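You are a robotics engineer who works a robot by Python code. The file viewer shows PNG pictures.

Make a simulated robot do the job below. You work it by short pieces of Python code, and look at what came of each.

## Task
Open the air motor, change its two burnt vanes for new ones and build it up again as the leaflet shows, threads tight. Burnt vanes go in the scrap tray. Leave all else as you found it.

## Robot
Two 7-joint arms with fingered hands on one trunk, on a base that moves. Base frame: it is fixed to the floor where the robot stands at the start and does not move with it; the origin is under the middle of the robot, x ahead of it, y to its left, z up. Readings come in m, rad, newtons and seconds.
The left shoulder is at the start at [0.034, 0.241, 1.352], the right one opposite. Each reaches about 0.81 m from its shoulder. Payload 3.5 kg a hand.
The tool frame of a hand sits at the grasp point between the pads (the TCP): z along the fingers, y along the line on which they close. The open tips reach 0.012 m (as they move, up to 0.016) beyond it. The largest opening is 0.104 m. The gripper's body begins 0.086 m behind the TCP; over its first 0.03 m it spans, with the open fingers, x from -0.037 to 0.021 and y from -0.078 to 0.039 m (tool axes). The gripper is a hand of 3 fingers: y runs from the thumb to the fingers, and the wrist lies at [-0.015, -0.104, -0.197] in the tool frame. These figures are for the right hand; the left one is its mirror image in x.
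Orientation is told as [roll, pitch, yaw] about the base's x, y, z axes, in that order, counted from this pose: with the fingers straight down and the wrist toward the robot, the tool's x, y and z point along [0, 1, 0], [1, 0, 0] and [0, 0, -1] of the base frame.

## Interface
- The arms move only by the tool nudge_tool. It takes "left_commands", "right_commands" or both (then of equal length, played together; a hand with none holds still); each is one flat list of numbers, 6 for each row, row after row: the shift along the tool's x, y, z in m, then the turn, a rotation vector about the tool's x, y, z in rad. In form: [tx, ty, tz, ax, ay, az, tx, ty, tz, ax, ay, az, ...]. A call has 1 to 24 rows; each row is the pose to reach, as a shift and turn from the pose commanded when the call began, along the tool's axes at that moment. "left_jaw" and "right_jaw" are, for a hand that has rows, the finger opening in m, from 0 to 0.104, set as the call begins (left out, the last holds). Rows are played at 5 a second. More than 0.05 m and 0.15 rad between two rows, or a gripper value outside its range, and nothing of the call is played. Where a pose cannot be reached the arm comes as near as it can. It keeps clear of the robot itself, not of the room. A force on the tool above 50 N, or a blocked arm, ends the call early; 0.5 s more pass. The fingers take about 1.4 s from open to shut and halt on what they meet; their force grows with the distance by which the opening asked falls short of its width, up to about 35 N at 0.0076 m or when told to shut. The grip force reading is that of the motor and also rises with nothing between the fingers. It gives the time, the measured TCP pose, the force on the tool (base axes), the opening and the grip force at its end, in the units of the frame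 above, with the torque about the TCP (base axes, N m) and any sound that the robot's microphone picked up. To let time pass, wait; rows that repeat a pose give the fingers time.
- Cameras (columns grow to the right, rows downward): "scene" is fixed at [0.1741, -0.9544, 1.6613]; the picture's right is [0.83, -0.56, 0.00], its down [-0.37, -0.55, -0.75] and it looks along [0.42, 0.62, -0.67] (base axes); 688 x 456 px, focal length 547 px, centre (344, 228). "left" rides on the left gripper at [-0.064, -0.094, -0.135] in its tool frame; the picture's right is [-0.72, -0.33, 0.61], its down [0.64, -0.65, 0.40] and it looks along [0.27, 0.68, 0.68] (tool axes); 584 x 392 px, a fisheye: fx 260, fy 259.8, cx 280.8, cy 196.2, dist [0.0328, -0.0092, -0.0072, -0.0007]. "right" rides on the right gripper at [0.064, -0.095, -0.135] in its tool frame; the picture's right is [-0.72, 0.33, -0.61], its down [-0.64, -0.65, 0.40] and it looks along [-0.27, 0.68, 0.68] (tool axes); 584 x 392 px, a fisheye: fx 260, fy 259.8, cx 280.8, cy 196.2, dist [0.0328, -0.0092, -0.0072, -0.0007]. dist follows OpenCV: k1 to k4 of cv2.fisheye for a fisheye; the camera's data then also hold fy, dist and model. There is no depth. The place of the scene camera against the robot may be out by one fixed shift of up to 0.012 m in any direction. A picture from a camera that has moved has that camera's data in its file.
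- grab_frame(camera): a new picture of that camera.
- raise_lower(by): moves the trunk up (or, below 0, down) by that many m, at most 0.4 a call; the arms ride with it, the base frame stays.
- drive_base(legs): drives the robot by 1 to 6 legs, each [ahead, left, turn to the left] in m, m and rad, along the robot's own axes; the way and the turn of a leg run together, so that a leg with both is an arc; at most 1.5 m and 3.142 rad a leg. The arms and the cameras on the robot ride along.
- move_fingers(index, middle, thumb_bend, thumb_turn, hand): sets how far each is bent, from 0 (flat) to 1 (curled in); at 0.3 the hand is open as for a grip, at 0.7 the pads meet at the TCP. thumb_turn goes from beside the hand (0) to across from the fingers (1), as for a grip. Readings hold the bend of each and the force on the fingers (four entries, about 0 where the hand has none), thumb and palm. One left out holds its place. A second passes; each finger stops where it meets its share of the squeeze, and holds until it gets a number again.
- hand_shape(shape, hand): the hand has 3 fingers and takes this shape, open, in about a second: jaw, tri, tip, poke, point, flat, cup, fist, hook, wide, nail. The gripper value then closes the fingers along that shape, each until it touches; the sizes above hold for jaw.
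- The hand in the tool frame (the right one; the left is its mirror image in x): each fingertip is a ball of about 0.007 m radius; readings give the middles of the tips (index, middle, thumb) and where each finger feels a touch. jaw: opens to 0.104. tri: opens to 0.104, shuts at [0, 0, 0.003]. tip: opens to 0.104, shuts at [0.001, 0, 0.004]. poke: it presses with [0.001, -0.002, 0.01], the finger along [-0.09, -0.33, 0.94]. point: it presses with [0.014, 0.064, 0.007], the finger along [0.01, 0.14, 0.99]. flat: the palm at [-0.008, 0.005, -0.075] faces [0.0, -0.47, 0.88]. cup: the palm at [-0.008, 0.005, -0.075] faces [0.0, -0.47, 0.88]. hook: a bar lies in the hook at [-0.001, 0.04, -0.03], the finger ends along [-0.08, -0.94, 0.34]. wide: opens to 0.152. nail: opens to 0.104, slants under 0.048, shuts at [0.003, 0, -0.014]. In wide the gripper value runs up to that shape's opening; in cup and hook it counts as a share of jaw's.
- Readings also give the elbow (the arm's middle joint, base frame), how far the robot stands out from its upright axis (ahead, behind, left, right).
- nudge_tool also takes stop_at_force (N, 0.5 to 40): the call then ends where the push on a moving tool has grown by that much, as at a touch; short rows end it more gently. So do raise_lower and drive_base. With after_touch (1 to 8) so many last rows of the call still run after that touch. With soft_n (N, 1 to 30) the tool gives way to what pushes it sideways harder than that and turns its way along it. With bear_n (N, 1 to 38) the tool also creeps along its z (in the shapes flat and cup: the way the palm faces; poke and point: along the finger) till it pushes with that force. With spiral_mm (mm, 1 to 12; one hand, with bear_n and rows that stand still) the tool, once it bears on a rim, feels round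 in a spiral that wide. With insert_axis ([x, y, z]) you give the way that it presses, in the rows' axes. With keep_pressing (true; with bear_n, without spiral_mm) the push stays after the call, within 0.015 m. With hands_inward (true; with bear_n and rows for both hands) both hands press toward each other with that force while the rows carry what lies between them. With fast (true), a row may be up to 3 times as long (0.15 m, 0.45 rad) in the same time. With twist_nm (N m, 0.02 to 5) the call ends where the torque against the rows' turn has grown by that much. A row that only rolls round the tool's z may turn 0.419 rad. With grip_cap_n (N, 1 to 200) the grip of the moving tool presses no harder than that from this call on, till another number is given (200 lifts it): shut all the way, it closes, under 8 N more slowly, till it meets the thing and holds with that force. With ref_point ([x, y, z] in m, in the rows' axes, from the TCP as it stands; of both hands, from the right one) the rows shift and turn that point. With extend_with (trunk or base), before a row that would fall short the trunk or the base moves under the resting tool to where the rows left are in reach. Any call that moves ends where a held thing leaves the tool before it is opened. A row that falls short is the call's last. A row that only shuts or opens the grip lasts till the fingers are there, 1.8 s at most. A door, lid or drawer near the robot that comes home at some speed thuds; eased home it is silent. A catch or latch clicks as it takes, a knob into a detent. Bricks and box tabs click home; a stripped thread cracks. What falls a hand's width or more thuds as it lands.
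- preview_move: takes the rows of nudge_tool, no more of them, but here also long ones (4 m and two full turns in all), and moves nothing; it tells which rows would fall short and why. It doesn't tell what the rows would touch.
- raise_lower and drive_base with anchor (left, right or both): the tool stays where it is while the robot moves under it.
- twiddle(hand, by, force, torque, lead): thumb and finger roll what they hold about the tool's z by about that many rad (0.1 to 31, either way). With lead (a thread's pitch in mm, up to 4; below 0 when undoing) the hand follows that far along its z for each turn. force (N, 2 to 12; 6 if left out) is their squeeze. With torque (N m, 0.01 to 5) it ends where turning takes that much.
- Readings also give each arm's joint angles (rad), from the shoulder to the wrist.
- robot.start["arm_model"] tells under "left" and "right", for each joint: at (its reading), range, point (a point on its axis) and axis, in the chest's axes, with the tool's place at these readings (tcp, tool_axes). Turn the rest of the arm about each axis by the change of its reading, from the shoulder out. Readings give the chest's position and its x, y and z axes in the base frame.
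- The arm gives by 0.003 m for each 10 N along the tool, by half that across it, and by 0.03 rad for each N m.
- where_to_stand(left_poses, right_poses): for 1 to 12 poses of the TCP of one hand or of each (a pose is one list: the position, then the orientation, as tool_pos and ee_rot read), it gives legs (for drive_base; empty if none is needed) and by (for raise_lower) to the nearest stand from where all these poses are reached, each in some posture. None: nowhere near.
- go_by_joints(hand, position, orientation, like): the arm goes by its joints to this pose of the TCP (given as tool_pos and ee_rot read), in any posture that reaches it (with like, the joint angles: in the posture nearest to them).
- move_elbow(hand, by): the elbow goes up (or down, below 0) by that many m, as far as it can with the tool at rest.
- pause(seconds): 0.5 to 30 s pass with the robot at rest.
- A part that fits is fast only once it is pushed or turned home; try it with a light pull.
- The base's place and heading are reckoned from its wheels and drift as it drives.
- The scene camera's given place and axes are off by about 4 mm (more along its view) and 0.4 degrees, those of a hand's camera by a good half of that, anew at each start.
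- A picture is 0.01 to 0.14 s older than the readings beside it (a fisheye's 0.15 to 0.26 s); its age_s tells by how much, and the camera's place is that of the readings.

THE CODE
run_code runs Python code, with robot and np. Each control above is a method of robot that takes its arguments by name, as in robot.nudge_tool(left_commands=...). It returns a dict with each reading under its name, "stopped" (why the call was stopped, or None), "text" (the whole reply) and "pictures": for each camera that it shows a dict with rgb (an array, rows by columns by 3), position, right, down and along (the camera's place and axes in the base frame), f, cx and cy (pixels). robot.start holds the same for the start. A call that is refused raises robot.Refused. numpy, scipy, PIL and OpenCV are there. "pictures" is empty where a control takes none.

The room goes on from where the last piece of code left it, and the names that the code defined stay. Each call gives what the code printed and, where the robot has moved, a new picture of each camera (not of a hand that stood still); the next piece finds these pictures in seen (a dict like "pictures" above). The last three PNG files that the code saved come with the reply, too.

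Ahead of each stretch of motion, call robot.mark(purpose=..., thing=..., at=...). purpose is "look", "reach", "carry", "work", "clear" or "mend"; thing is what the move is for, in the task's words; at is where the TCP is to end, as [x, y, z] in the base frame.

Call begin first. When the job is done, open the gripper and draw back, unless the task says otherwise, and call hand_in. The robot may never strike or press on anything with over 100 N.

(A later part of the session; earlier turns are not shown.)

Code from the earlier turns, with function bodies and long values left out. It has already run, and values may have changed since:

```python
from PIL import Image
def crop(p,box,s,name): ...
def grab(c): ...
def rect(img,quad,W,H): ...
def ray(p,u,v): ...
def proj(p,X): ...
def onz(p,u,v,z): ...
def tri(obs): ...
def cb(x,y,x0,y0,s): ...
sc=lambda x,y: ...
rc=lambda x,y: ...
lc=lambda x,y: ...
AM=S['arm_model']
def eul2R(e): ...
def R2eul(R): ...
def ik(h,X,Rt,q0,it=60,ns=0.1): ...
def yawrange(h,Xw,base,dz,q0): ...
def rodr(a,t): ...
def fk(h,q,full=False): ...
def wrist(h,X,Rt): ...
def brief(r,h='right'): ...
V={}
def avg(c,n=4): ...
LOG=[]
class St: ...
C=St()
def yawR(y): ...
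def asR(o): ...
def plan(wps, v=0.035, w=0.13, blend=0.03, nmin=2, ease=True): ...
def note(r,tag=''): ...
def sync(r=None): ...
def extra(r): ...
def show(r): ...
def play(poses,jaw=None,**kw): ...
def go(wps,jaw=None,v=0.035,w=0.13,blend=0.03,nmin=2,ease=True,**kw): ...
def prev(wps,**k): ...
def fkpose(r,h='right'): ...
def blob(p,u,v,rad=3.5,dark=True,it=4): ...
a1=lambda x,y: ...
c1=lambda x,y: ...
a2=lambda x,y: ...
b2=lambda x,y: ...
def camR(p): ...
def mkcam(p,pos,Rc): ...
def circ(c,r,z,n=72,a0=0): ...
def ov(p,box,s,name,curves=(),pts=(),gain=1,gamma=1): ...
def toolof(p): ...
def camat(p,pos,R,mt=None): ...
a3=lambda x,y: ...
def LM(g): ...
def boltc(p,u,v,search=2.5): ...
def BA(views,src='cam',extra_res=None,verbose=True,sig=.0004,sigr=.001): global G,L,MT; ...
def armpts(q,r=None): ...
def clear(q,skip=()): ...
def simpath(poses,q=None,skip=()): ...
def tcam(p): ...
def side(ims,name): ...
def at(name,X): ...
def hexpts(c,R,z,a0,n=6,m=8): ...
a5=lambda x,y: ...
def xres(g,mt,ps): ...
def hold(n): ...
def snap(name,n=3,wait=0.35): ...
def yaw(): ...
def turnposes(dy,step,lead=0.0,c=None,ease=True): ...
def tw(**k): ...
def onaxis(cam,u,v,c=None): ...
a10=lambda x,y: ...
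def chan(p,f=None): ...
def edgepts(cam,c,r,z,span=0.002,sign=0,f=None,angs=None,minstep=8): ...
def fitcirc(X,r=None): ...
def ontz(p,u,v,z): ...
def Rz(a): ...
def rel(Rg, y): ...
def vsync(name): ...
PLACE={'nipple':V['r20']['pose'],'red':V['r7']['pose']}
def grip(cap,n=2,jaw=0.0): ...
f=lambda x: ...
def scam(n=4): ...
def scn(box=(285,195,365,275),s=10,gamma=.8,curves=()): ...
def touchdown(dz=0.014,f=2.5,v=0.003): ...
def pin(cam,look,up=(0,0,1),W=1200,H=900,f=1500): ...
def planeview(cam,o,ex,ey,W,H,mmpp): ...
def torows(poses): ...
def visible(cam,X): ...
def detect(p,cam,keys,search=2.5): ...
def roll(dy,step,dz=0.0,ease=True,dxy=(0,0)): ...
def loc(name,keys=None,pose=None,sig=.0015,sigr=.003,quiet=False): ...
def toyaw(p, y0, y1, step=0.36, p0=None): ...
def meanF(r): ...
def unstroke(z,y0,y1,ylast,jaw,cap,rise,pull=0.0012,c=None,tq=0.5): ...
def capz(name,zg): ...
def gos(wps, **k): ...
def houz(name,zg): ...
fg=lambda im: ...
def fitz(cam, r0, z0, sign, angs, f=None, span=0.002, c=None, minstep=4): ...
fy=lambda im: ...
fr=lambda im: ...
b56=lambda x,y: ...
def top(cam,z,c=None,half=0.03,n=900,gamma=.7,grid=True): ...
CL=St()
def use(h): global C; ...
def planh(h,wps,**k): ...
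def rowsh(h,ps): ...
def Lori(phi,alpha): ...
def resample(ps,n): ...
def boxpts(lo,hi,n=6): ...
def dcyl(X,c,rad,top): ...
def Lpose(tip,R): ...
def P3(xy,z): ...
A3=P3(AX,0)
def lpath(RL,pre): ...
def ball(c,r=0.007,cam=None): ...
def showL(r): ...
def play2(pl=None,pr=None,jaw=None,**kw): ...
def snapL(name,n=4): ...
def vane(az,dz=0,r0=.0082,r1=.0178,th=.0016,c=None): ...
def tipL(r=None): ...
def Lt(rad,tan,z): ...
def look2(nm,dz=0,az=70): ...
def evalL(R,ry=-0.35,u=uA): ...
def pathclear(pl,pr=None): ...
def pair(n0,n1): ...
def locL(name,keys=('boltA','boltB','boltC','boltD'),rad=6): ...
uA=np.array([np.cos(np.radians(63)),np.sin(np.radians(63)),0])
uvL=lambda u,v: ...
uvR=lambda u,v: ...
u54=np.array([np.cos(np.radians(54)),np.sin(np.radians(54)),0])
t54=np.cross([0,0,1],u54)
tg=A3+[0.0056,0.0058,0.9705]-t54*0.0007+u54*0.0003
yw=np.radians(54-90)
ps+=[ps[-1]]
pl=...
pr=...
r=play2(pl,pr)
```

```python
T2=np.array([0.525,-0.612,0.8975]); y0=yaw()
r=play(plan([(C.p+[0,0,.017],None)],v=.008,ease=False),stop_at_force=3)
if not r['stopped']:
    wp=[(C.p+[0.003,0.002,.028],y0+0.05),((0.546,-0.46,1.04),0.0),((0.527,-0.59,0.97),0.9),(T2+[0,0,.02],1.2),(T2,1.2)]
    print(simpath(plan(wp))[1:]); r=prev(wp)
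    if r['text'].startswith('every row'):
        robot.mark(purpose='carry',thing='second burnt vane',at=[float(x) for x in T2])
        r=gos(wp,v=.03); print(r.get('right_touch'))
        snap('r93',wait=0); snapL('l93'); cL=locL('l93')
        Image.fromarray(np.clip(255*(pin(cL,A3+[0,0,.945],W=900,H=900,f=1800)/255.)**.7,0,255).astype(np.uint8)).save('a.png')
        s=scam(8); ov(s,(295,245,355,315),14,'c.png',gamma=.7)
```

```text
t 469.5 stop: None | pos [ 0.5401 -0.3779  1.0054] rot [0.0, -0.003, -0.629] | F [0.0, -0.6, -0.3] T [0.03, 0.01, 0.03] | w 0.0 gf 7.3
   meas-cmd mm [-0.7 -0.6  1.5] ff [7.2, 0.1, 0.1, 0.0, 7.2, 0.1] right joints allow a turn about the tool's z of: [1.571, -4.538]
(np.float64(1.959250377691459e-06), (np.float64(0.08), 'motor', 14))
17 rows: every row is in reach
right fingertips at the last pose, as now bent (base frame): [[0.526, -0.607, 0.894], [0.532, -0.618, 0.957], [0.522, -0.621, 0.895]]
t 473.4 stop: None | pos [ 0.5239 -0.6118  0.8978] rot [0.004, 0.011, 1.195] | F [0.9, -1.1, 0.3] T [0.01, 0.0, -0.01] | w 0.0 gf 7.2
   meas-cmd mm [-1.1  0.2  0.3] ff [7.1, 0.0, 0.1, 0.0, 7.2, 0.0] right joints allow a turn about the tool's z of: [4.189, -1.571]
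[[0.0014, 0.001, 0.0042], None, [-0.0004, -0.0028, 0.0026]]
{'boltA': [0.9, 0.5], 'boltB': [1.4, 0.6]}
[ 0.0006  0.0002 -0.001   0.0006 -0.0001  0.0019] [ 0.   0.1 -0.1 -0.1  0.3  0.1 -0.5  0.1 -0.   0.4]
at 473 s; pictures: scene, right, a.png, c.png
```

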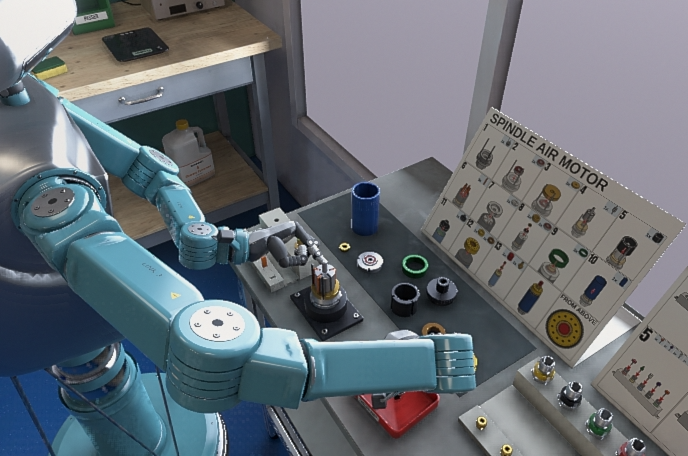

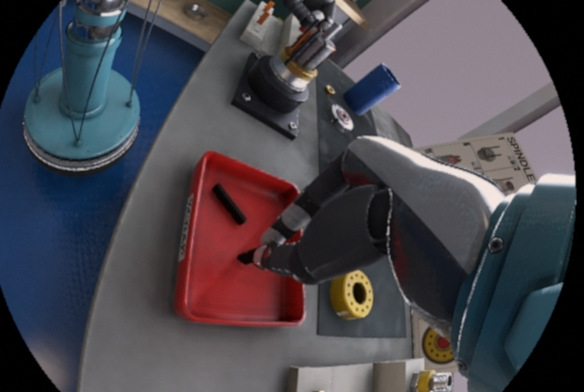

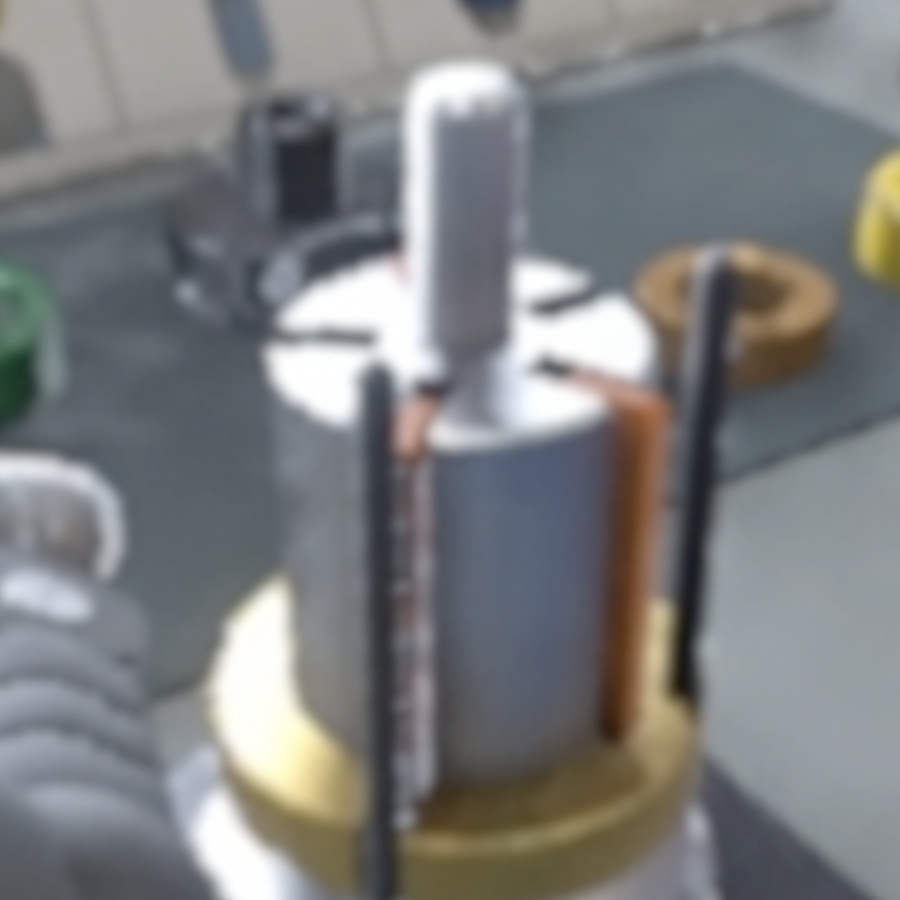

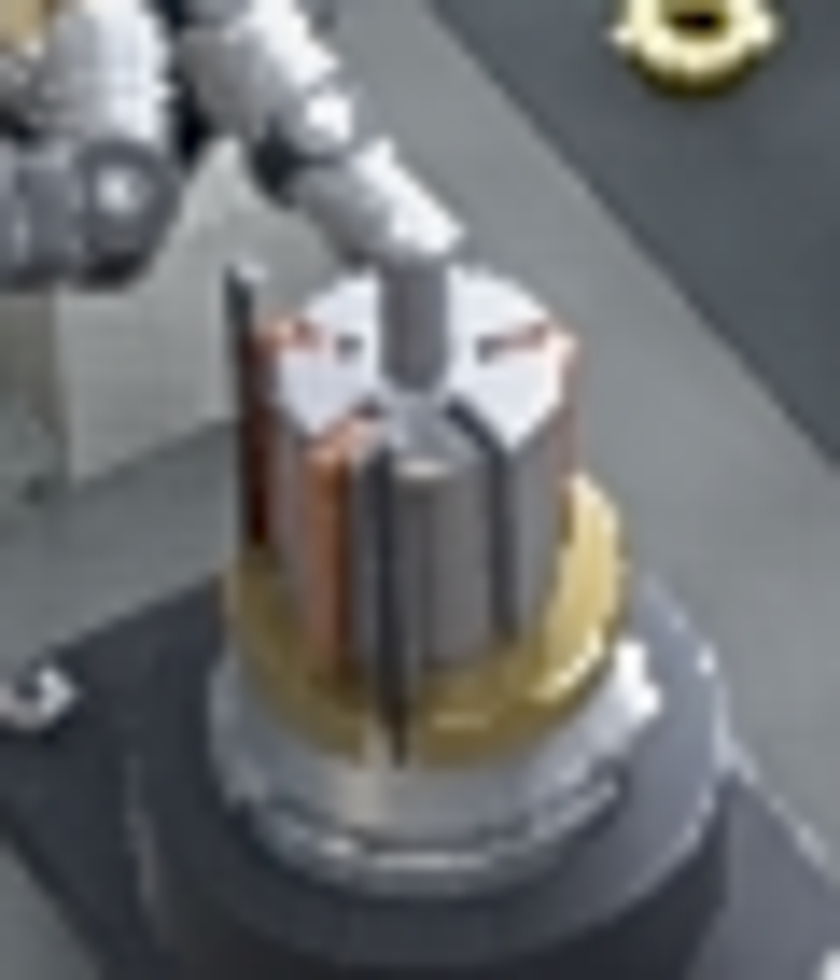

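```python
cL=V['l93']['cam']; top(cL,.957).save('c.png')
yq=np.radians(174)
wp=[(C.p+[0,0,.05],1.35),((0.526,-0.54,0.995),1.9),((0.533,-0.43,1.025),2.75),(A3+[0.0008,0,1.012],yq),(A3+[0.0008,0,0.985],yq)]
print(simpath(plan(wp))[1:]); r=prev(wp+[(A3+[0.0008,0,0.9485],yq)])
if r['text'].startswith('every row'):
    robot.mark(purpose='clear',thing='second burnt vane',at=[float(x) for x in C.p+[0,0,.03]])
    r=play(hold(2)+plan([(C.p+[0,0,.03],None)],v=.012,ease=False),jaw=0.03)
    robot.mark(purpose='reach',thing='good vanes in the rotor',at=[float(x) for x in A3+[0,0,.9485]])
    r=robot.hand_shape(shape='tri',hand='right'); note(r)
    wp[0]=(C.p+[0,0,.02],1.3)
    r=gos(wp,v=.03,jaw=0.05); print(r['right_fingertips'])
    snap('r94',wait=0); loc('r94'); cam=V['r94']['cam']; snapL('l94'); cL=locL('l94')
    top(cam,.957).save('a.png')
    Image.fromarray(np.clip(255*(pin(cL,A3+[0,0,.955],W=900,H=900,f=1500)/255.)**.7,0,255).astype(np.uint8)).save('b.png')
```

```text
(np.float64(0.006463960631120273), (np.float64(0.044), 'motor', 14))
18 rows: every row is in reach
right fingertips at the last pose, as now bent (base frame): [[0.529, -0.385, 0.945], [0.538, -0.376, 1.007], [0.543, -0.386, 0.945]]
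t 476.3 stop: None | pos [ 0.5256 -0.613   0.9274] rot [0.004, 0.006, 1.2] | F [0.4, -0.9, -0.2] T [0.03, 0.03, 0.0] | w 0.0264 gf 0.1
   meas-cmd mm [ 0.6 -1.  -0.1] ff [0.0, 0.1, 0.0, 0.0, 0.0, 0.0] right joints allow a turn about the tool's z of: [4.189, -1.571]
t 481.1 stop: None | pos [ 0.5345 -0.3846  0.9853] rot [0.008, -0.004, 3.032] | F [-0.3, -0.2, -1.0] T [0.01, 0.02, -0.01] | w 0.0498 gf 0.1
   meas-cmd mm [0.2 0.1 0.3] ff [0.1, 0.0, 0.0, 0.1, 0.0, 0.1] right joints allow a turn about the tool's z of: [4.887, -0.873]
[[0.0086, 0.0324, 0.0042], [-0.0086, 0.032, 0.0037], [0.0001, -0.0327, 0.0024]]
r94 vis pos [ 0.5348 -0.3845  0.9846] eul [ 0.0094 -0.0029  3.0328] vis-cmd [ 0.5  0.2 -0.4] vis-meas [ 0.3  0.1 -0.7] {'boltB': 0.1, 'boltC': 0.1, 'boltD': 0.3, 'hole1': 0.1}
{'boltA': [1.1, 0.6], 'boltB': [1.4, 0.6]}
[ 0.0005  0.0005 -0.0007  0.0007 -0.0001  0.0018] [ 0.   0.1 -0.1 -0.1  0.3  0.2 -0.4  0.1 -0.   0.4]
at 481 s; pictures: scene, right, c.png, a.png, b.png
```

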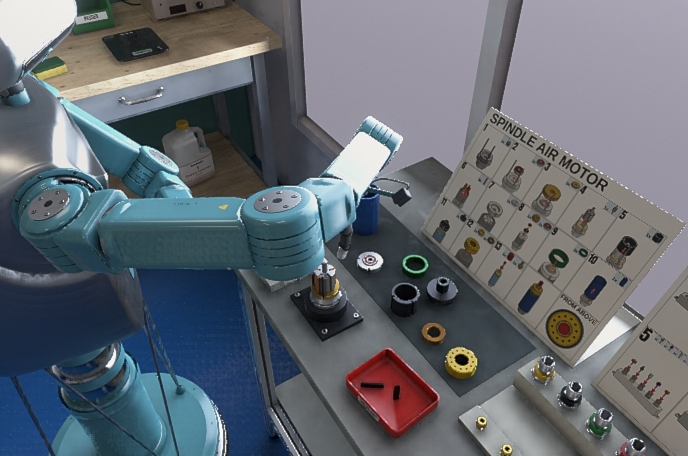

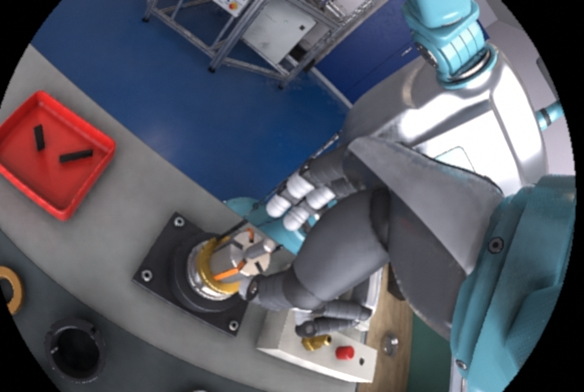

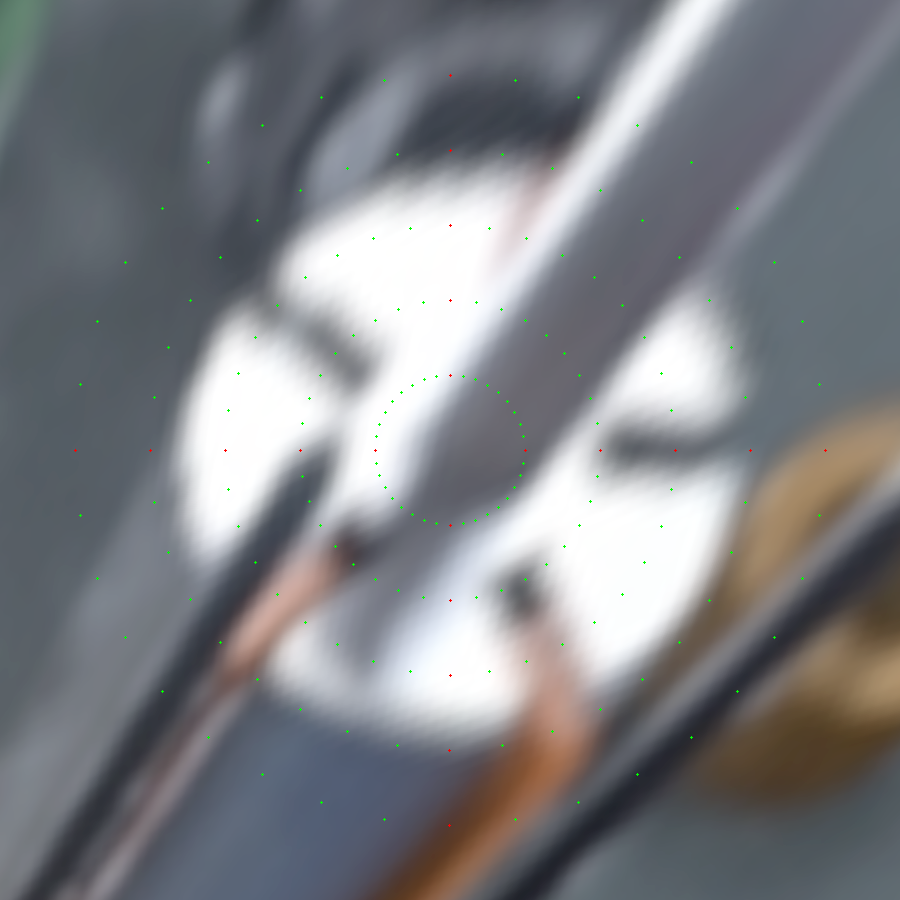

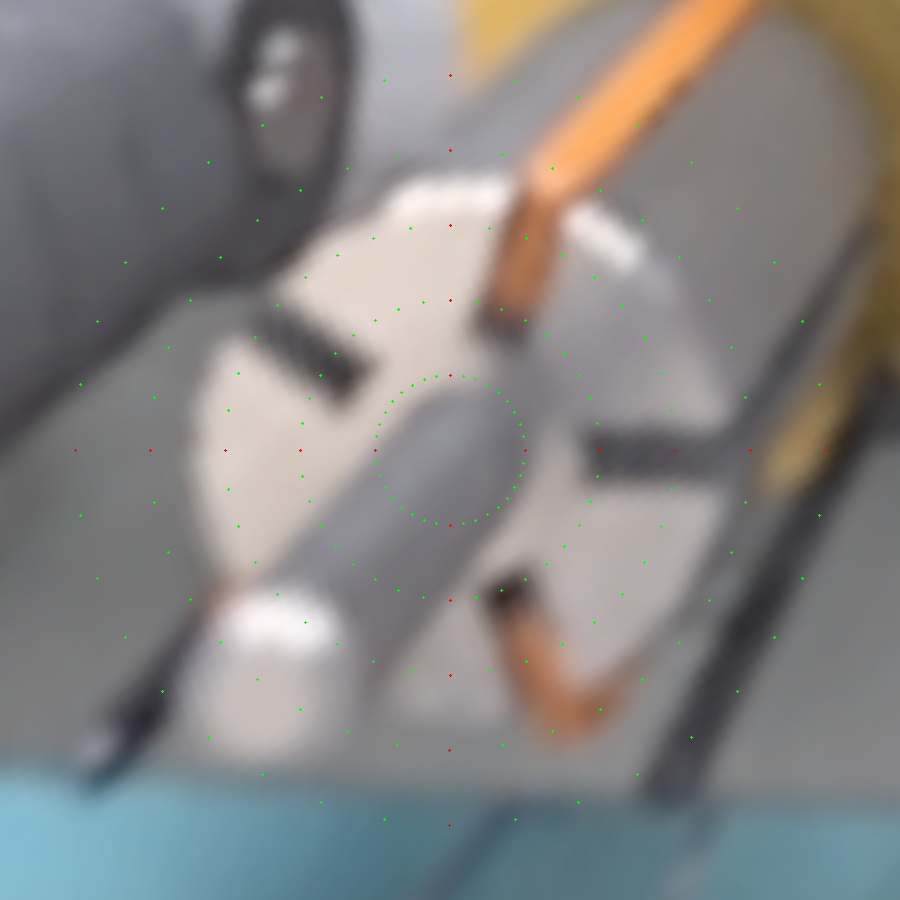

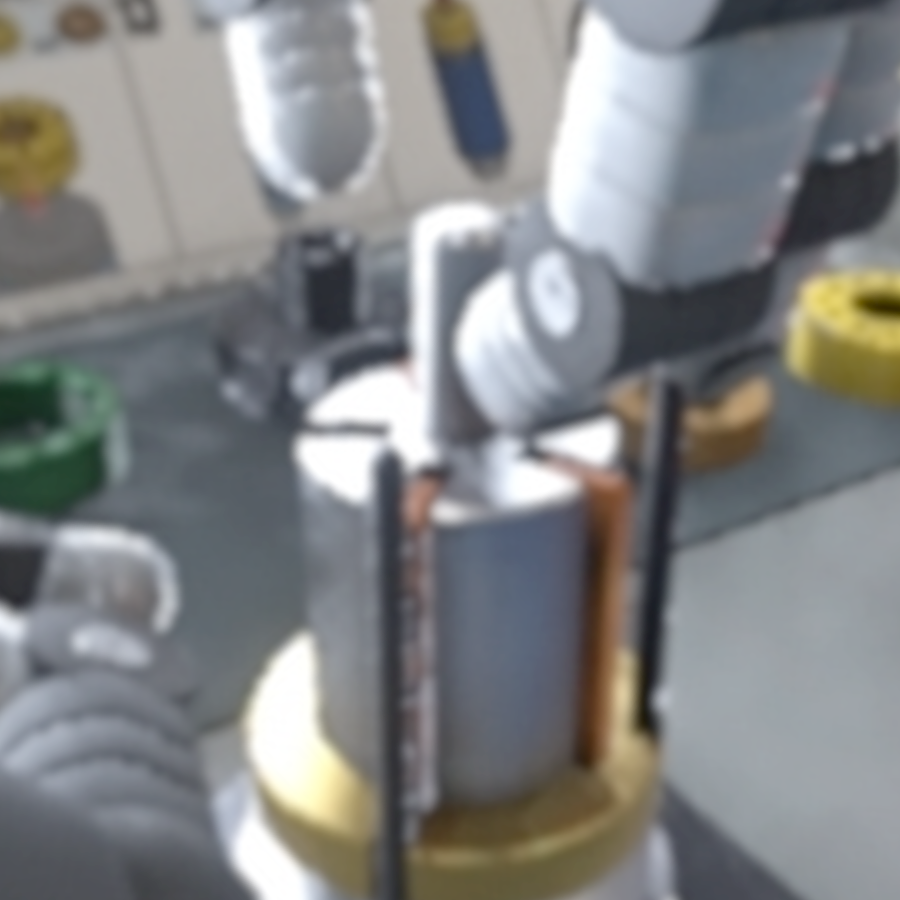

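```python
vsync('r94'); c=A3+[0.0006,-0.0003,0]
r=go([(c+[0,0,.962],yq),(c+[0,0,.949],yq)],v=.012,stop_at_force=3,jaw=0.046)
if not r['stopped']:
    robot.mark(purpose='work',thing='good vanes in the rotor',at=[float(x) for x in C.p])
    r=grip(8,n=3)
    r=play(roll(np.radians(12),0.07)+[],twist_nm=0.15); print(r.get('right_touch'))
    snap('r95',wait=0); loc('r95'); cam=V['r95']['cam']; snapL('l95'); cL=locL('l95')
    top(cam,.957).save('a.png')
    Image.fromarray(np.clip(255*(pin(cL,A3+[0,0,.95],W=900,H=900,f=1500)/255.)**.7,0,255).astype(np.uint8)).save('b.png')
```

```text
t 483.1 stop: None | pos [ 0.5341 -0.3856  0.9496] rot [-0.001, 0.003, 3.04] | F [-0.6, -0.4, 0.4] T [0.0, -0.02, 0.04] | w 0.0461 gf 0.1
   meas-cmd mm [ 0.  -0.6  0.6] ff [0.1, 0.0, 0.1, 0.0, 0.0, 0.0] right joints allow a turn about the tool's z of: [4.887, -0.873]
t 484.8 stop: None | pos [ 0.5339 -0.3853  0.9495] rot [-0.001, 0.002, 3.04] | F [-0.4, 0.8, 0.6] T [-0.04, 0.04, 0.02] | w 0.0291 gf 6.8
   meas-cmd mm [-0.2 -0.3  0.5] ff [2.8, 4.4, 0.0, 0.0, 6.2, 0.1] right joints allow a turn about the tool's z of: [4.887, -0.873]
   tips [[0.009, 0.0225, 0.0042], [-0.0094, 0.0221, 0.0037], [0.0005, -0.0232, 0.0032]] touch [[0.0052, 0.0172, 0.0041], [-0.0061, 0.0164, 0.0041], [0.0014, -0.0169, 0.003]]
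t 485.8 stop: None | pos [ 0.534  -0.3854  0.9495] rot [-0.006, -0.003, -3.03] | F [-1.0, 0.7, -0.7] T [-0.02, -0.01, -0.04] | w 0.0289 gf 7.5
   meas-cmd mm [-0.1 -0.4  0.5] ff [4.4, 5.2, 0.1, 0.0, 7.3, 0.0] right joints allow a turn about the tool's z of: [5.061, -0.698]
[[0.0082, 0.0178, 0.0041], [-0.007, 0.0169, 0.0041], [0.0008, -0.0174, 0.0029]]
r95 vis pos [ 0.5334 -0.3849  0.9501] eul [-0.0061 -0.0033 -3.0383] vis-cmd [-0.7  0.1  1.1] vis-meas [-0.6  0.5  0.6] {'boltB': 0.4, 'boltC': 0.3}
{'boltA': [0.7, 0.5], 'boltB': [1.1, 0.7]}
[ 0.0006  0.0002 -0.0008  0.0001 -0.0001  0.0023] [ 0.   0.2 -0.1 -0.2  0.3  0.1 -0.4  0.  -0.   0.5]
at 486 s; pictures: scene, right, a.png, b.png
```

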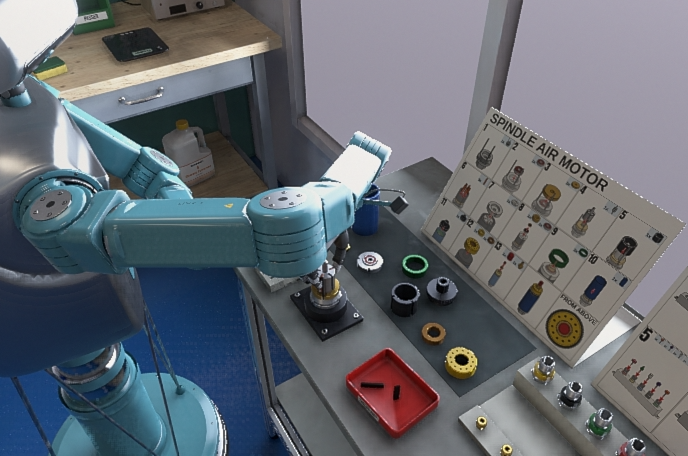

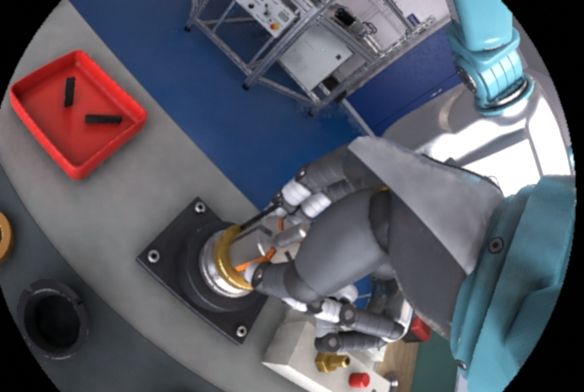

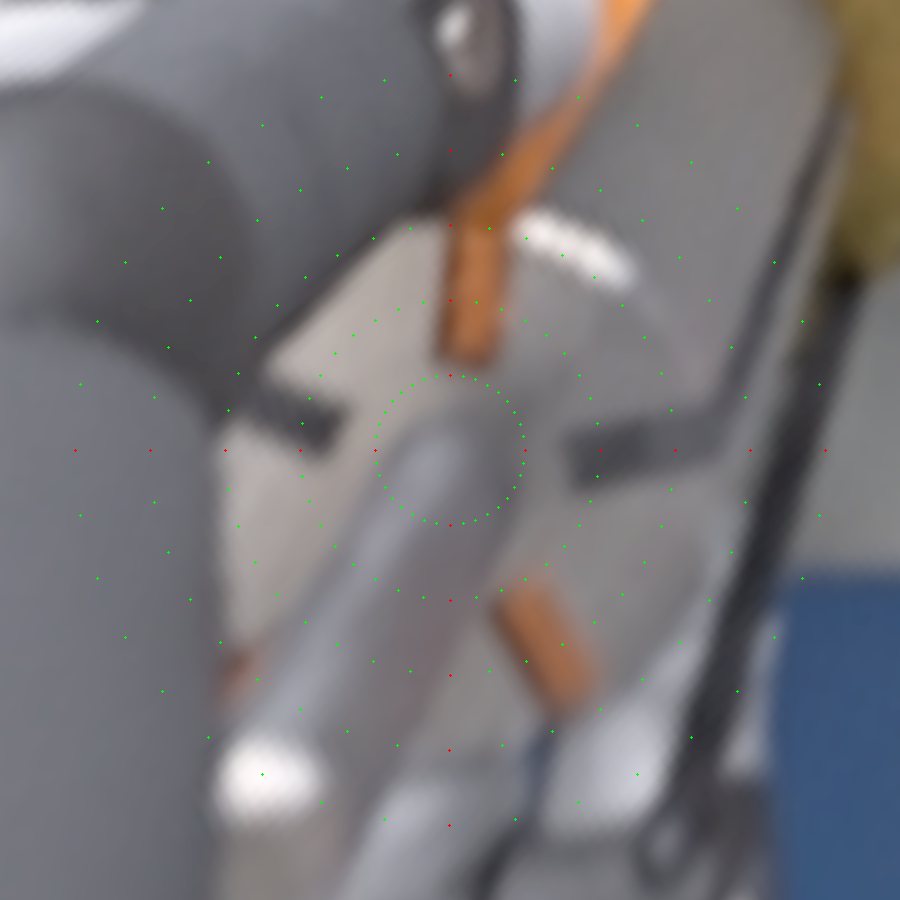

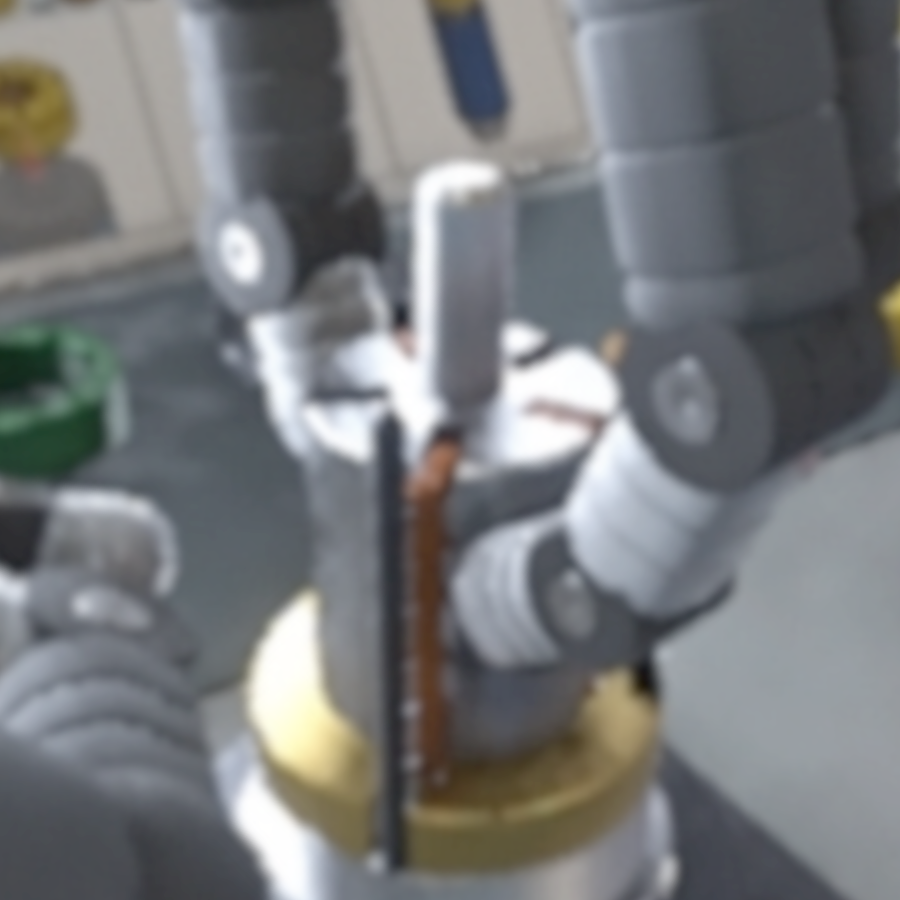

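```python
rl=hold(2)+roll(np.radians(-13),0.09,dxy=(0.0004,0))
r=play(rl,jaw=0.040)
r=grip(12,n=3)
snapL('l96'); cL=locL('l96')
Image.fromarray(np.clip(255*(pin(cL,A3+[0,0,.95],W=900,H=900,f=1500)/255.)**.7,0,255).astype(np.uint8)).save('c.png')
robot.mark(purpose='clear',thing='good vanes in the rotor',at=[float(x) for x in C.p+[0,0,.05]])
ps=hold(3)+plan([(C.p+[0,0,.045],None)],v=.014); ps+=[ps[-1]]
r=play(ps,jaw=0.064)
snap('r97',wait=0); loc('r97'); cam=V['r97']['cam']; snapL('l97'); cL=locL('l97')
top(cam,.957).save('a.png')
Image.fromarray(np.clip(255*(pin(cL,A3+[0,0,.95],W=900,H=900,f=1500)/255.)**.7,0,255).astype(np.uint8)).save('b.png')
```

```text
t 488.0 stop: None | pos [ 0.5331 -0.3851  0.9476] rot [-0.008, 0.002, 3.017] | F [-0.4, 0.0, -0.1] T [-0.02, -0.04, 0.03] | w 0.0386 gf 0.2
   meas-cmd mm [-1.4 -0.1 -1.4] ff [0.1, 0.0, 0.0, 0.0, 0.0, 0.0] right joints allow a turn about the tool's z of: [4.887, -0.873]
t 489.2 stop: None | pos [ 0.5352 -0.3846  0.9487] rot [-0.008, -0.001, 3.022] | F [-0.8, -0.8, 0.4] T [0.0, 0.02, 0.02] | w 0.0282 gf 7.9
   meas-cmd mm [ 0.7  0.4 -0.3] ff [4.5, 4.4, 0.0, 0.1, 8.7, 0.0] right joints allow a turn about the tool's z of: [4.887, -0.873]
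   tips [[0.0084, 0.0212, 0.0044], [-0.0091, 0.0221, 0.0034], [0.0017, -0.0219, 0.0027]] touch [[0.0082, 0.0166, 0.0042], [-0.0067, 0.0169, 0.0045], [-0.0002, -0.0166, 0.0028]]
{'boltA': [0.6, 0.6], 'boltB': [1.4, 0.9]}
[ 0.0009 -0.     -0.0013  0.0004 -0.0002  0.0027] [ 0.1  0.2 -0.1 -0.2  0.4 -0.  -0.6  0.1 -0.   0.5]
t 492.4 stop: None | pos [ 0.5327 -0.3853  0.9959] rot [-0.006, 0.001, 3.022] | F [0.4, -0.6, -0.2] T [-0.05, 0.0, -0.01] | w 0.0624 gf 0.2
   meas-cmd mm [-1.8 -0.3  1.9] ff [0.0, 0.0, 0.1, 0.1, 0.0, 0.1] right joints allow a turn about the tool's z of: [4.887, -0.873]
r97 vis pos [ 0.5334 -0.3859  0.9923] eul [-0.0045  0.0017  3.0218] vis-cmd [-1.1 -0.9 -1.7] vis-meas [ 0.7 -0.6 -3.6] {'boltB': 0.1, 'boltC': 0.1, 'boltD': 0.1, 'hole1': 0.1}
{'boltA': [0.7, 0.7], 'boltB': [1.4, 0.7]}
[ 0.0008  0.0001 -0.0011  0.001  -0.0003  0.0013] [ 0.1  0.1 -0.1 -0.1  0.4  0.1 -0.5  0.2 -0.1  0.3]
at 492 s; pictures: scene, right, c.png, a.png, b.png
```

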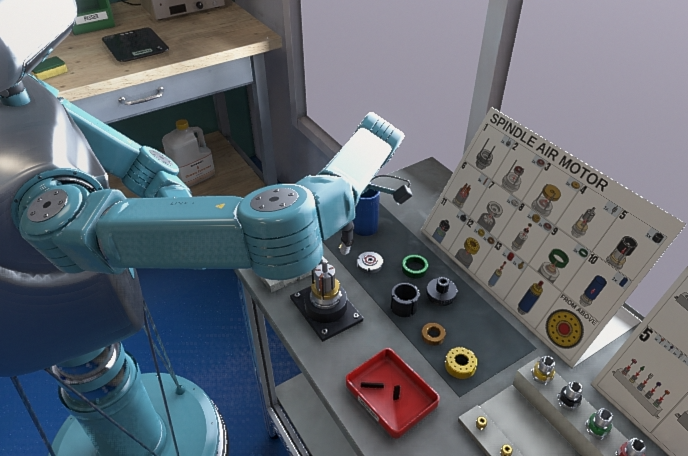

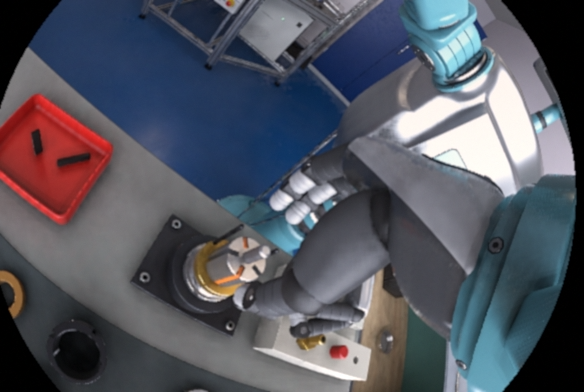

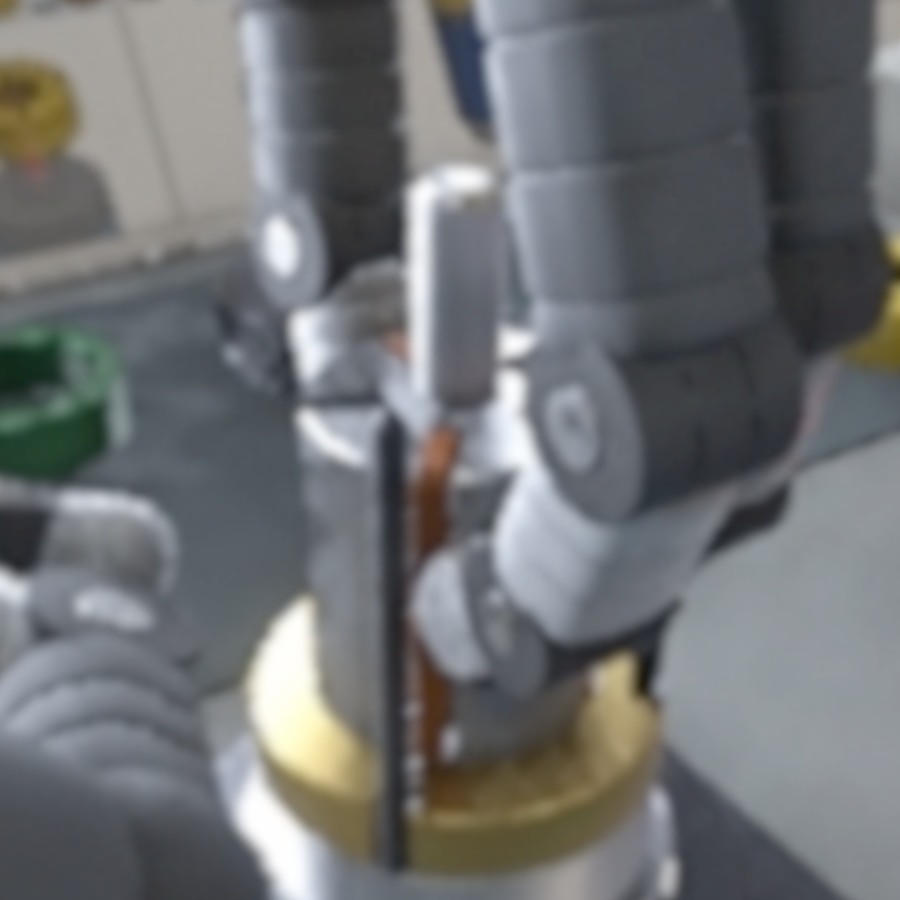

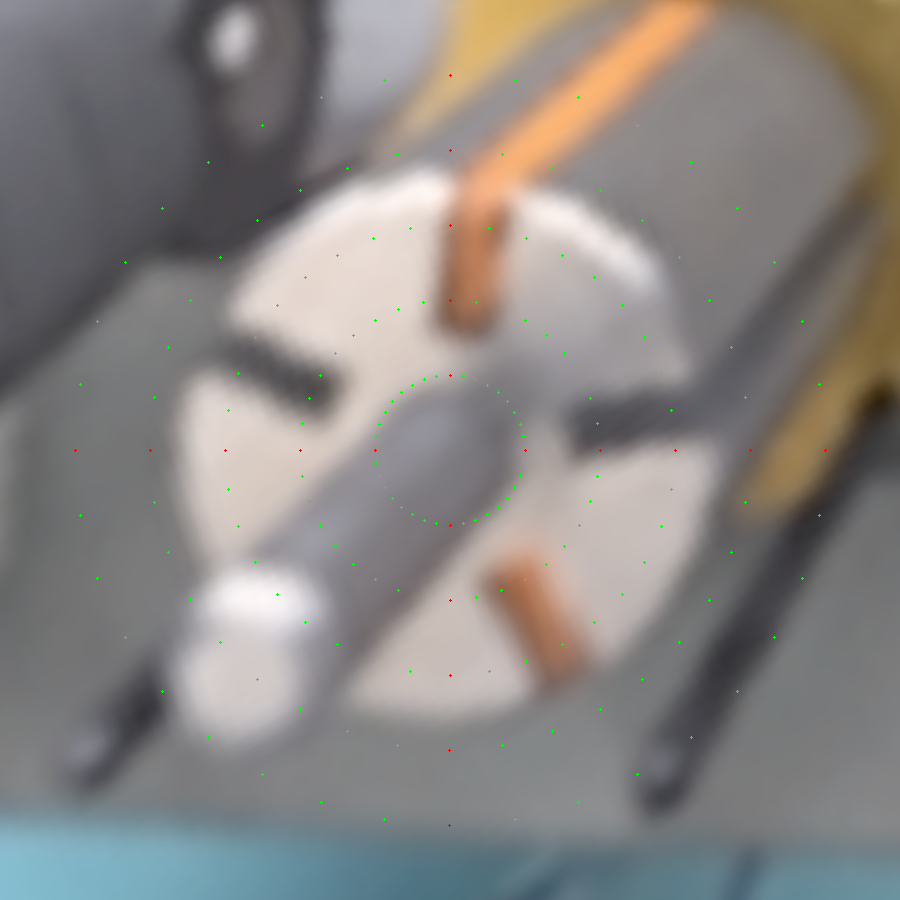

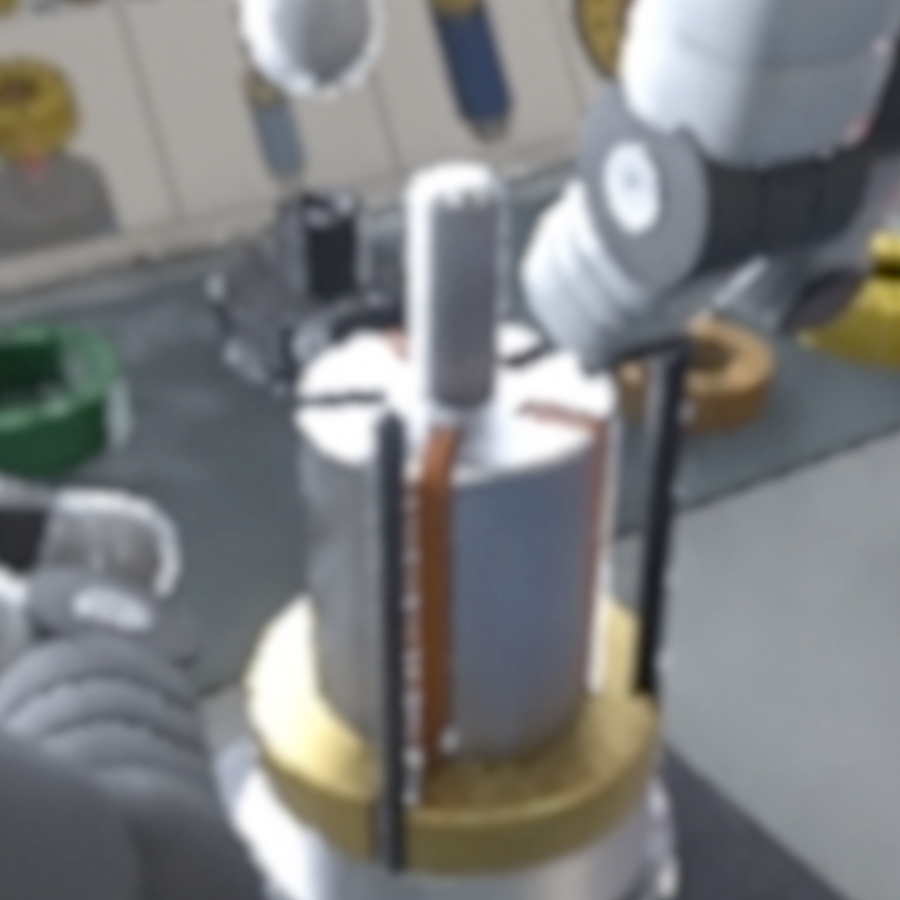

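```python
print(PLACE.keys(), PLACE.get('cylinder'))
CY=np.array([0.661,-0.4653,0])
g=np.radians(90); yp=g+0.6
pr=plan([(C.p+[0.01,-0.005,.02],2.95),((0.62,-0.44,0.995),2.4),(CY+[0,0,.94],yp),(CY+[0,0,.915],yp)],v=.025)
pl=planh('l',[(CL.p+[0.008,0.05,0.02],None)],v=.012)
n=max(len(pr),len(pl))+1; pr=resample(pr,n); pl=resample(pl,n)
print(simpath(pr+[(CY+[0,0,.88],yawR(yp))])[1:],pathclear(pl,pr))
r=robot.preview_move(left_commands=rowsh('l',resample(pl,n+1)),right_commands=rowsh('r',pr+[(CY+[0,0,.88],yawR(yp))])); print(r['text'])
if r['text'].startswith('every row'):
    robot.mark(purpose='reach',thing='cylinder',at=[0.661,-0.4653,0.88])
    r=play2(pl,pr,jaw=0.066)
    snap('r98',wait=0); loc('r98'); cam=V['r98']['cam']
    top(cam,.893,c=CY,half=.035).save('a.png')
    top(V['r74']['cam'] if 'cam' in V['r74'] else cam,.893,c=CY,half=.035).save('b.png')
```

```text
dict_keys(['nipple', 'red', 'yellow', 'muffler', 'cap', 'housing', 'green', 'collar', 'plate', 'cyl']) None
(np.float64(0.027304704454733326), (np.float64(0.056), 'motor', 14)) ((0.0148, 'nip', 9, 3), (0.0586, 6, 0, 0))
right hand would fall short: row 9, 10, 11, 12, 13 (row 9: joint 6 at its end (1 is at the shoulder); short by 0.024 m and 0.07 rad; the last pose is in reach with the trunk moved by -0.05 m; with extend_with the robot looks for a place from which the rows are in reach)
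left fingertips at the last pose, as now bent (base frame): [[0.559, -0.299, 0.96], [0.533, -0.254, 0.965], [0.537, -0.265, 0.977]]
right fingertips at the last pose, as now bent (base frame): [[0.631, -0.437, 0.876], [0.645, -0.428, 0.876], [0.684, -0.497, 0.877]]
at 492 s; pictures: scene
```

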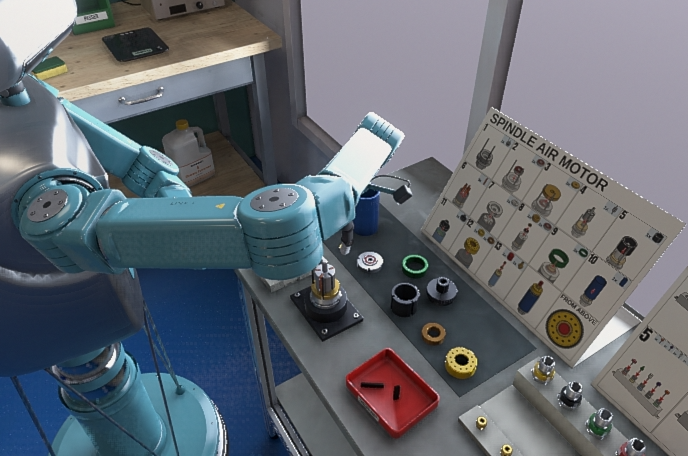

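```python
print(C.last['right_joint angles'],AM['right']['range'],C.last['right_elbow'])
for t,p,R,q in LOG[-60:]: print(q['t'],q['right_joint angles'],round(R2eul(R)[2],2),end=' | ')
print()
for yp in(0.6,1.0,1.3,1.6,1.9):
    pr=plan([(C.p+[0.01,-0.005,.02],2.9),((0.61,-0.435,1.0),(2.9+yp)/2-0.2),(CY+[0,0,.95],yp),(CY+[0,0,.88],yp)],v=.035,w=.14)
    print(yp,len(pr),simpath(pr)); 
    idx=np.unique(np.linspace(0,len(pr)-1,min(24,len(pr))).round().astype(int))
    print('   ',robot.preview_move(right_commands=torows([pr[i] for i in idx]))['text'][:260])
```

```text
[2.005, 0.883, -1.934, 1.524, 2.197, -1.918, -2.377] [[-1.15192, 2.96706], [-0.40143, 2.56563], [-2.56563, 2.56563], [0.03491, 2.51327], [-2.86234, 2.86234], [-2.00713, 2.00713], [-3.00197, 3.00197]] [0.3931, -0.5156, 1.2245]
366.0 [-0.686, 2.388, 0.707, 2.201, 1.503, -1.595, 2.635] -1.4 | 366.7 [-0.693, 2.388, 0.698, 2.196, 1.494, -1.593, 2.63] -1.4 | 368.5 [-0.691, 2.388, 0.698, 2.196, 1.496, -1.595, 2.63] -1.4 | 369.6 [-0.679, 2.386, 0.702, 2.197, 1.506, -1.602, 2.621] -1.4 | 370.6 [-0.646, 2.381, 0.71, 2.194, 1.532, -1.618, 2.595] -1.4 | 374.5 [-1.091, 2.4, 0.754, 1.88, 0.841, -0.585, 1.325] 0.3 | 375.9 [-1.112, 2.398, 0.757, 1.871, 0.82, -0.579, 1.333] 0.3 | 378.1 [-0.993, 2.377, 0.728, 1.936, 0.925, -0.599, 1.274] 0.29 | 380.4 [-0.23, 1.689, 0.456, 2.402, 1.169, -1.141, 0.997] 0.0 | 381.2 [-0.232, 1.695, 0.456, 2.4, 1.171, -1.141, 0.998] 0.0 | 382.8 [-0.34, 1.726, 0.394, 2.409, 1.009, -1.047, 1.11] 0.0 | 384.6 [-0.34, 1.724, 0.396, 2.409, 1.009, -1.047, 1.11] 0.0 | 386.9 [-0.244, 1.726, 0.435, 2.407, 1.143, -1.115, 1.049] 0.0 | 389.1 [-1.026, 2.36, 0.658, 1.836, 0.838, -0.653, 1.525] 0.0 | 390.8 [-1.054, 2.363, 0.663, 1.822, 0.812, -0.648, 1.543] -0.0 | 393.1 [-0.942, 2.354, 0.639, 1.862, 0.927, -0.661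, 1.464] -0.0 | 395.5 [-0.176, 1.737, 0.293, 2.417, 1.075, -1.058, 1.087] 0.0 | 396.9 [-0.333, 1.777, 0.274, 2.403, 0.906, -0.956, 1.203] 0.0 | 398.9 [-0.332, 1.775, 0.274, 2.405, 0.904, -0.956, 1.201] 0.0 | 400.9 [-0.234, 1.759, 0.276, 2.409, 1.011, -1.007, 1.131] 0.0 | 403.9 [-0.105, 1.749, 0.374, 2.393, 1.234, -1.127, 1.014] 0.0 | 406.3 [-1.044, 2.025, 0.719, 1.463, 2.274, -0.531, -0.71] 0.6 | 408.0 [-1.035, 2.042, 0.67, 1.463, 2.334, -0.49, -0.759] 0.6 | 410.4 [-0.88, 2.021, 0.623, 1.508, 2.271, -0.576, -0.667] 0.6 | 412.9 [-0.881, 2.021, 0.623, 1.508, 2.272, -0.576, -0.668] 0.6 | 416.1 [-0.173, 2.32, 0.169, 2.452, 1.066, -0.894, 1.843] -0.35 | 417.2 [-0.178, 2.32, 0.169, 2.45, 1.063, -0.894, 1.845] -0.35 | 420.0 [-0.176, 2.32, 0.169, 2.45, 1.063, -0.894, 1.845] -0.35 | 423.3 [-0.178, 2.32, 0.169, 2.45, 1.063, -0.894, 1.845] -0.35 | 425.9 [-0.178, 2.32, 0.169, 2.45, 1.063, -0.894, 1.845] -0.35 | 428.7 [-0.178, 2.32, 0.169, 2.45, 1.063, -0.894, 1.845] -0.35 | 430.5 [-0.248, 2.29, 0.168, 2.45, 0.965, -0.911, 1.895] -0.34 | 431.6 [-0.25, 2.29, 0.168, 2.45, 0.965, -0.911, 1.895] -0.34 | 433.8 [-0.15, 2.274, 0.204, 2.44, 1.129, -0.937, 1.763] -0.34 | 436.8 [0.681, 1.616, -0.846, 1.456, 2.307, -1.018, -1.337] 0.9 | 438.9 [0.698, 1.632, -0.82, 1.47, 2.293, -1.049, -1.302] 0.9 | 441.8 [1.306, 1.054, -0.906, 1.588, 2.04, -1.894, -1.506] 2.16 | 443.0 [1.264, 1.052, -0.911, 1.59, 2.014, -1.862, -1.543] 2.16 | 444.9 [1.264, 1.052, -0.911, 1.59, 2.016, -1.862, -1.543] 2.16 | 447.7 [1.131, 1.333, -0.913, 2.454, 0.906, -1.614, 1.379] -0.37 | 450.1 [1.731, 1.089, -1.559, 2.327, 1.084, -2.004, 2.208] -1.09 | 451.1 [1.901, 1.007, -1.759, 2.239, 1.239, -2.005, 2.47] -1.32 | 454.7 [1.995, 1.333, -1.778, 2.443, 1.009, -1.494, 1.484] -0.35 | 456.0 [2.059, 1.332, -1.831, 2.447, 1.025, -1.489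, 1.489] -0.35 | 460.8 [2.059, 1.332, -1.833, 2.447, 1.025, -1.489, 1.489] -0.35 | 462.7 [2.059, 1.332, -1.831, 2.447, 1.025, -1.489, 1.489] -0.35 | 464.8 [1.963, 1.22, -1.857, 2.416, 0.951, -1.634, 1.824] -0.63 | 466.1 [1.963, 1.222, -1.857, 2.416, 0.953, -1.634, 1.824] -0.63 | 468.3 [1.995, 1.215, -1.827, 2.412, 1.004, -1.66, 1.806] -0.63 | 469.5 [2.03, 1.218, -1.789, 2.409, 1.059, -1.688, 1.778] -0.63 | 473.4 [1.848, 1.419, -2.035, 1.101, 2.405, -1.325, -1.723] 1.2 | 476.3 [1.904, 1.435, -1.983, 1.114, 2.347, -1.398, -1.662] 1.2 | 477.2 [1.904, 1.436, -1.983, 1.115, 2.347, -1.398, -1.662] 1.2 | 481.1 [1.967, 0.873, -1.915, 1.52, 2.166, -1.915, -2.375] 3.04 | 483.1 [1.92, 0.871, -1.955, 1.525, 2.131, -1.836, -2.417] 3.04 | 484.8 [1.92, 0.871, -1.955, 1.525, 2.131, -1.836, -2.417] 3.04 | 485.8 [1.937, 0.834, -1.976, 1.555, 2.072, -1.88, -2.569] -3.04 | 488.0 [1.92, 0.878, -1.953, 1.517, 2.142, -1.833, -2.41] 3.02 | 489.2 [1.918, 0.876, -1.953, 1.518, 2.143, -1.833, -2.41] 3.02 | 492.4 [2.005, 0.883, -1.934, 1.524, 2.197, -1.918, -2.377] 3.02 | 
0.6 21 (array([ 1.3153,  1.2147, -1.3433,  1.4603,  1.7451, -0.8091, -0.499 ]), np.float64(5.558787877657593e-06), (np.float64(0.037), 'motor', 9))
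    every row is in reach
right fingertips at the last pose, as now bent (base frame): [[0.688, -0.435, 0.876], [0.698, -0.449, 0.876], [0.628, -0.487, 0.877]]
1.0 18 (array([ 1.3121,  1.0932, -1.267 ,  1.1971,  1.9903, -1.0867, -1.0922]), np.float64(5.561551597841717e-06), (np.float64(0.063), 'motor', 14))
    every row is in reach
right fingertips at the last pose, as now bent (base frame): [[0.674, -0.427, 0.876], [0.689, -0.436, 0.876], [0.639, -0.498, 0.877]]
1.3 16 (array([ 1.3619,  0.9634, -1.265 ,  0.9543,  2.0461, -1.3365, -1.4451]), np.float64(6.190603692859504e-06), (np.float64(0.063), 'motor', 14))
    every row is in reach
right fingertips at the last pose, as now bent (base frame): [[0.663, -0.424, 0.876], [0.679, -0.429, 0.876], [0.65, -0.503, 0.877]]
1.6 14 (array([ 1.4418,  0.7925, -1.3166,  0.6437,  2.0438, -1.5847, -1.7993]), np.float64(7.409076482317677e-06), (np.float64(0.063), 'motor', 14))
    every row is in reach
right fingertips at the last pose, as now bent (base frame): [[0.651, -0.426, 0.876], [0.668, -0.425, 0.876], [0.662, -0.504, 0.877]]
1.9 12 (array([ 1.464 ,  0.6031, -1.115 ,  0.3425,  1.7424, -1.8352, -2.1446]), np.float64(0.007334338428798952), (np.float64(0.063), 'motor', 14))
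    right hand would fall short: row 10, 11, 12 (row 10: the arm is stretched; short by 0.01 m and 0.0 rad; the last pose is in reach with the trunk moved by -0.15 m; with extend_with the robot looks for a place from which the rows are in reach)
right fingertips a
at 492 s; pictures: scene
```

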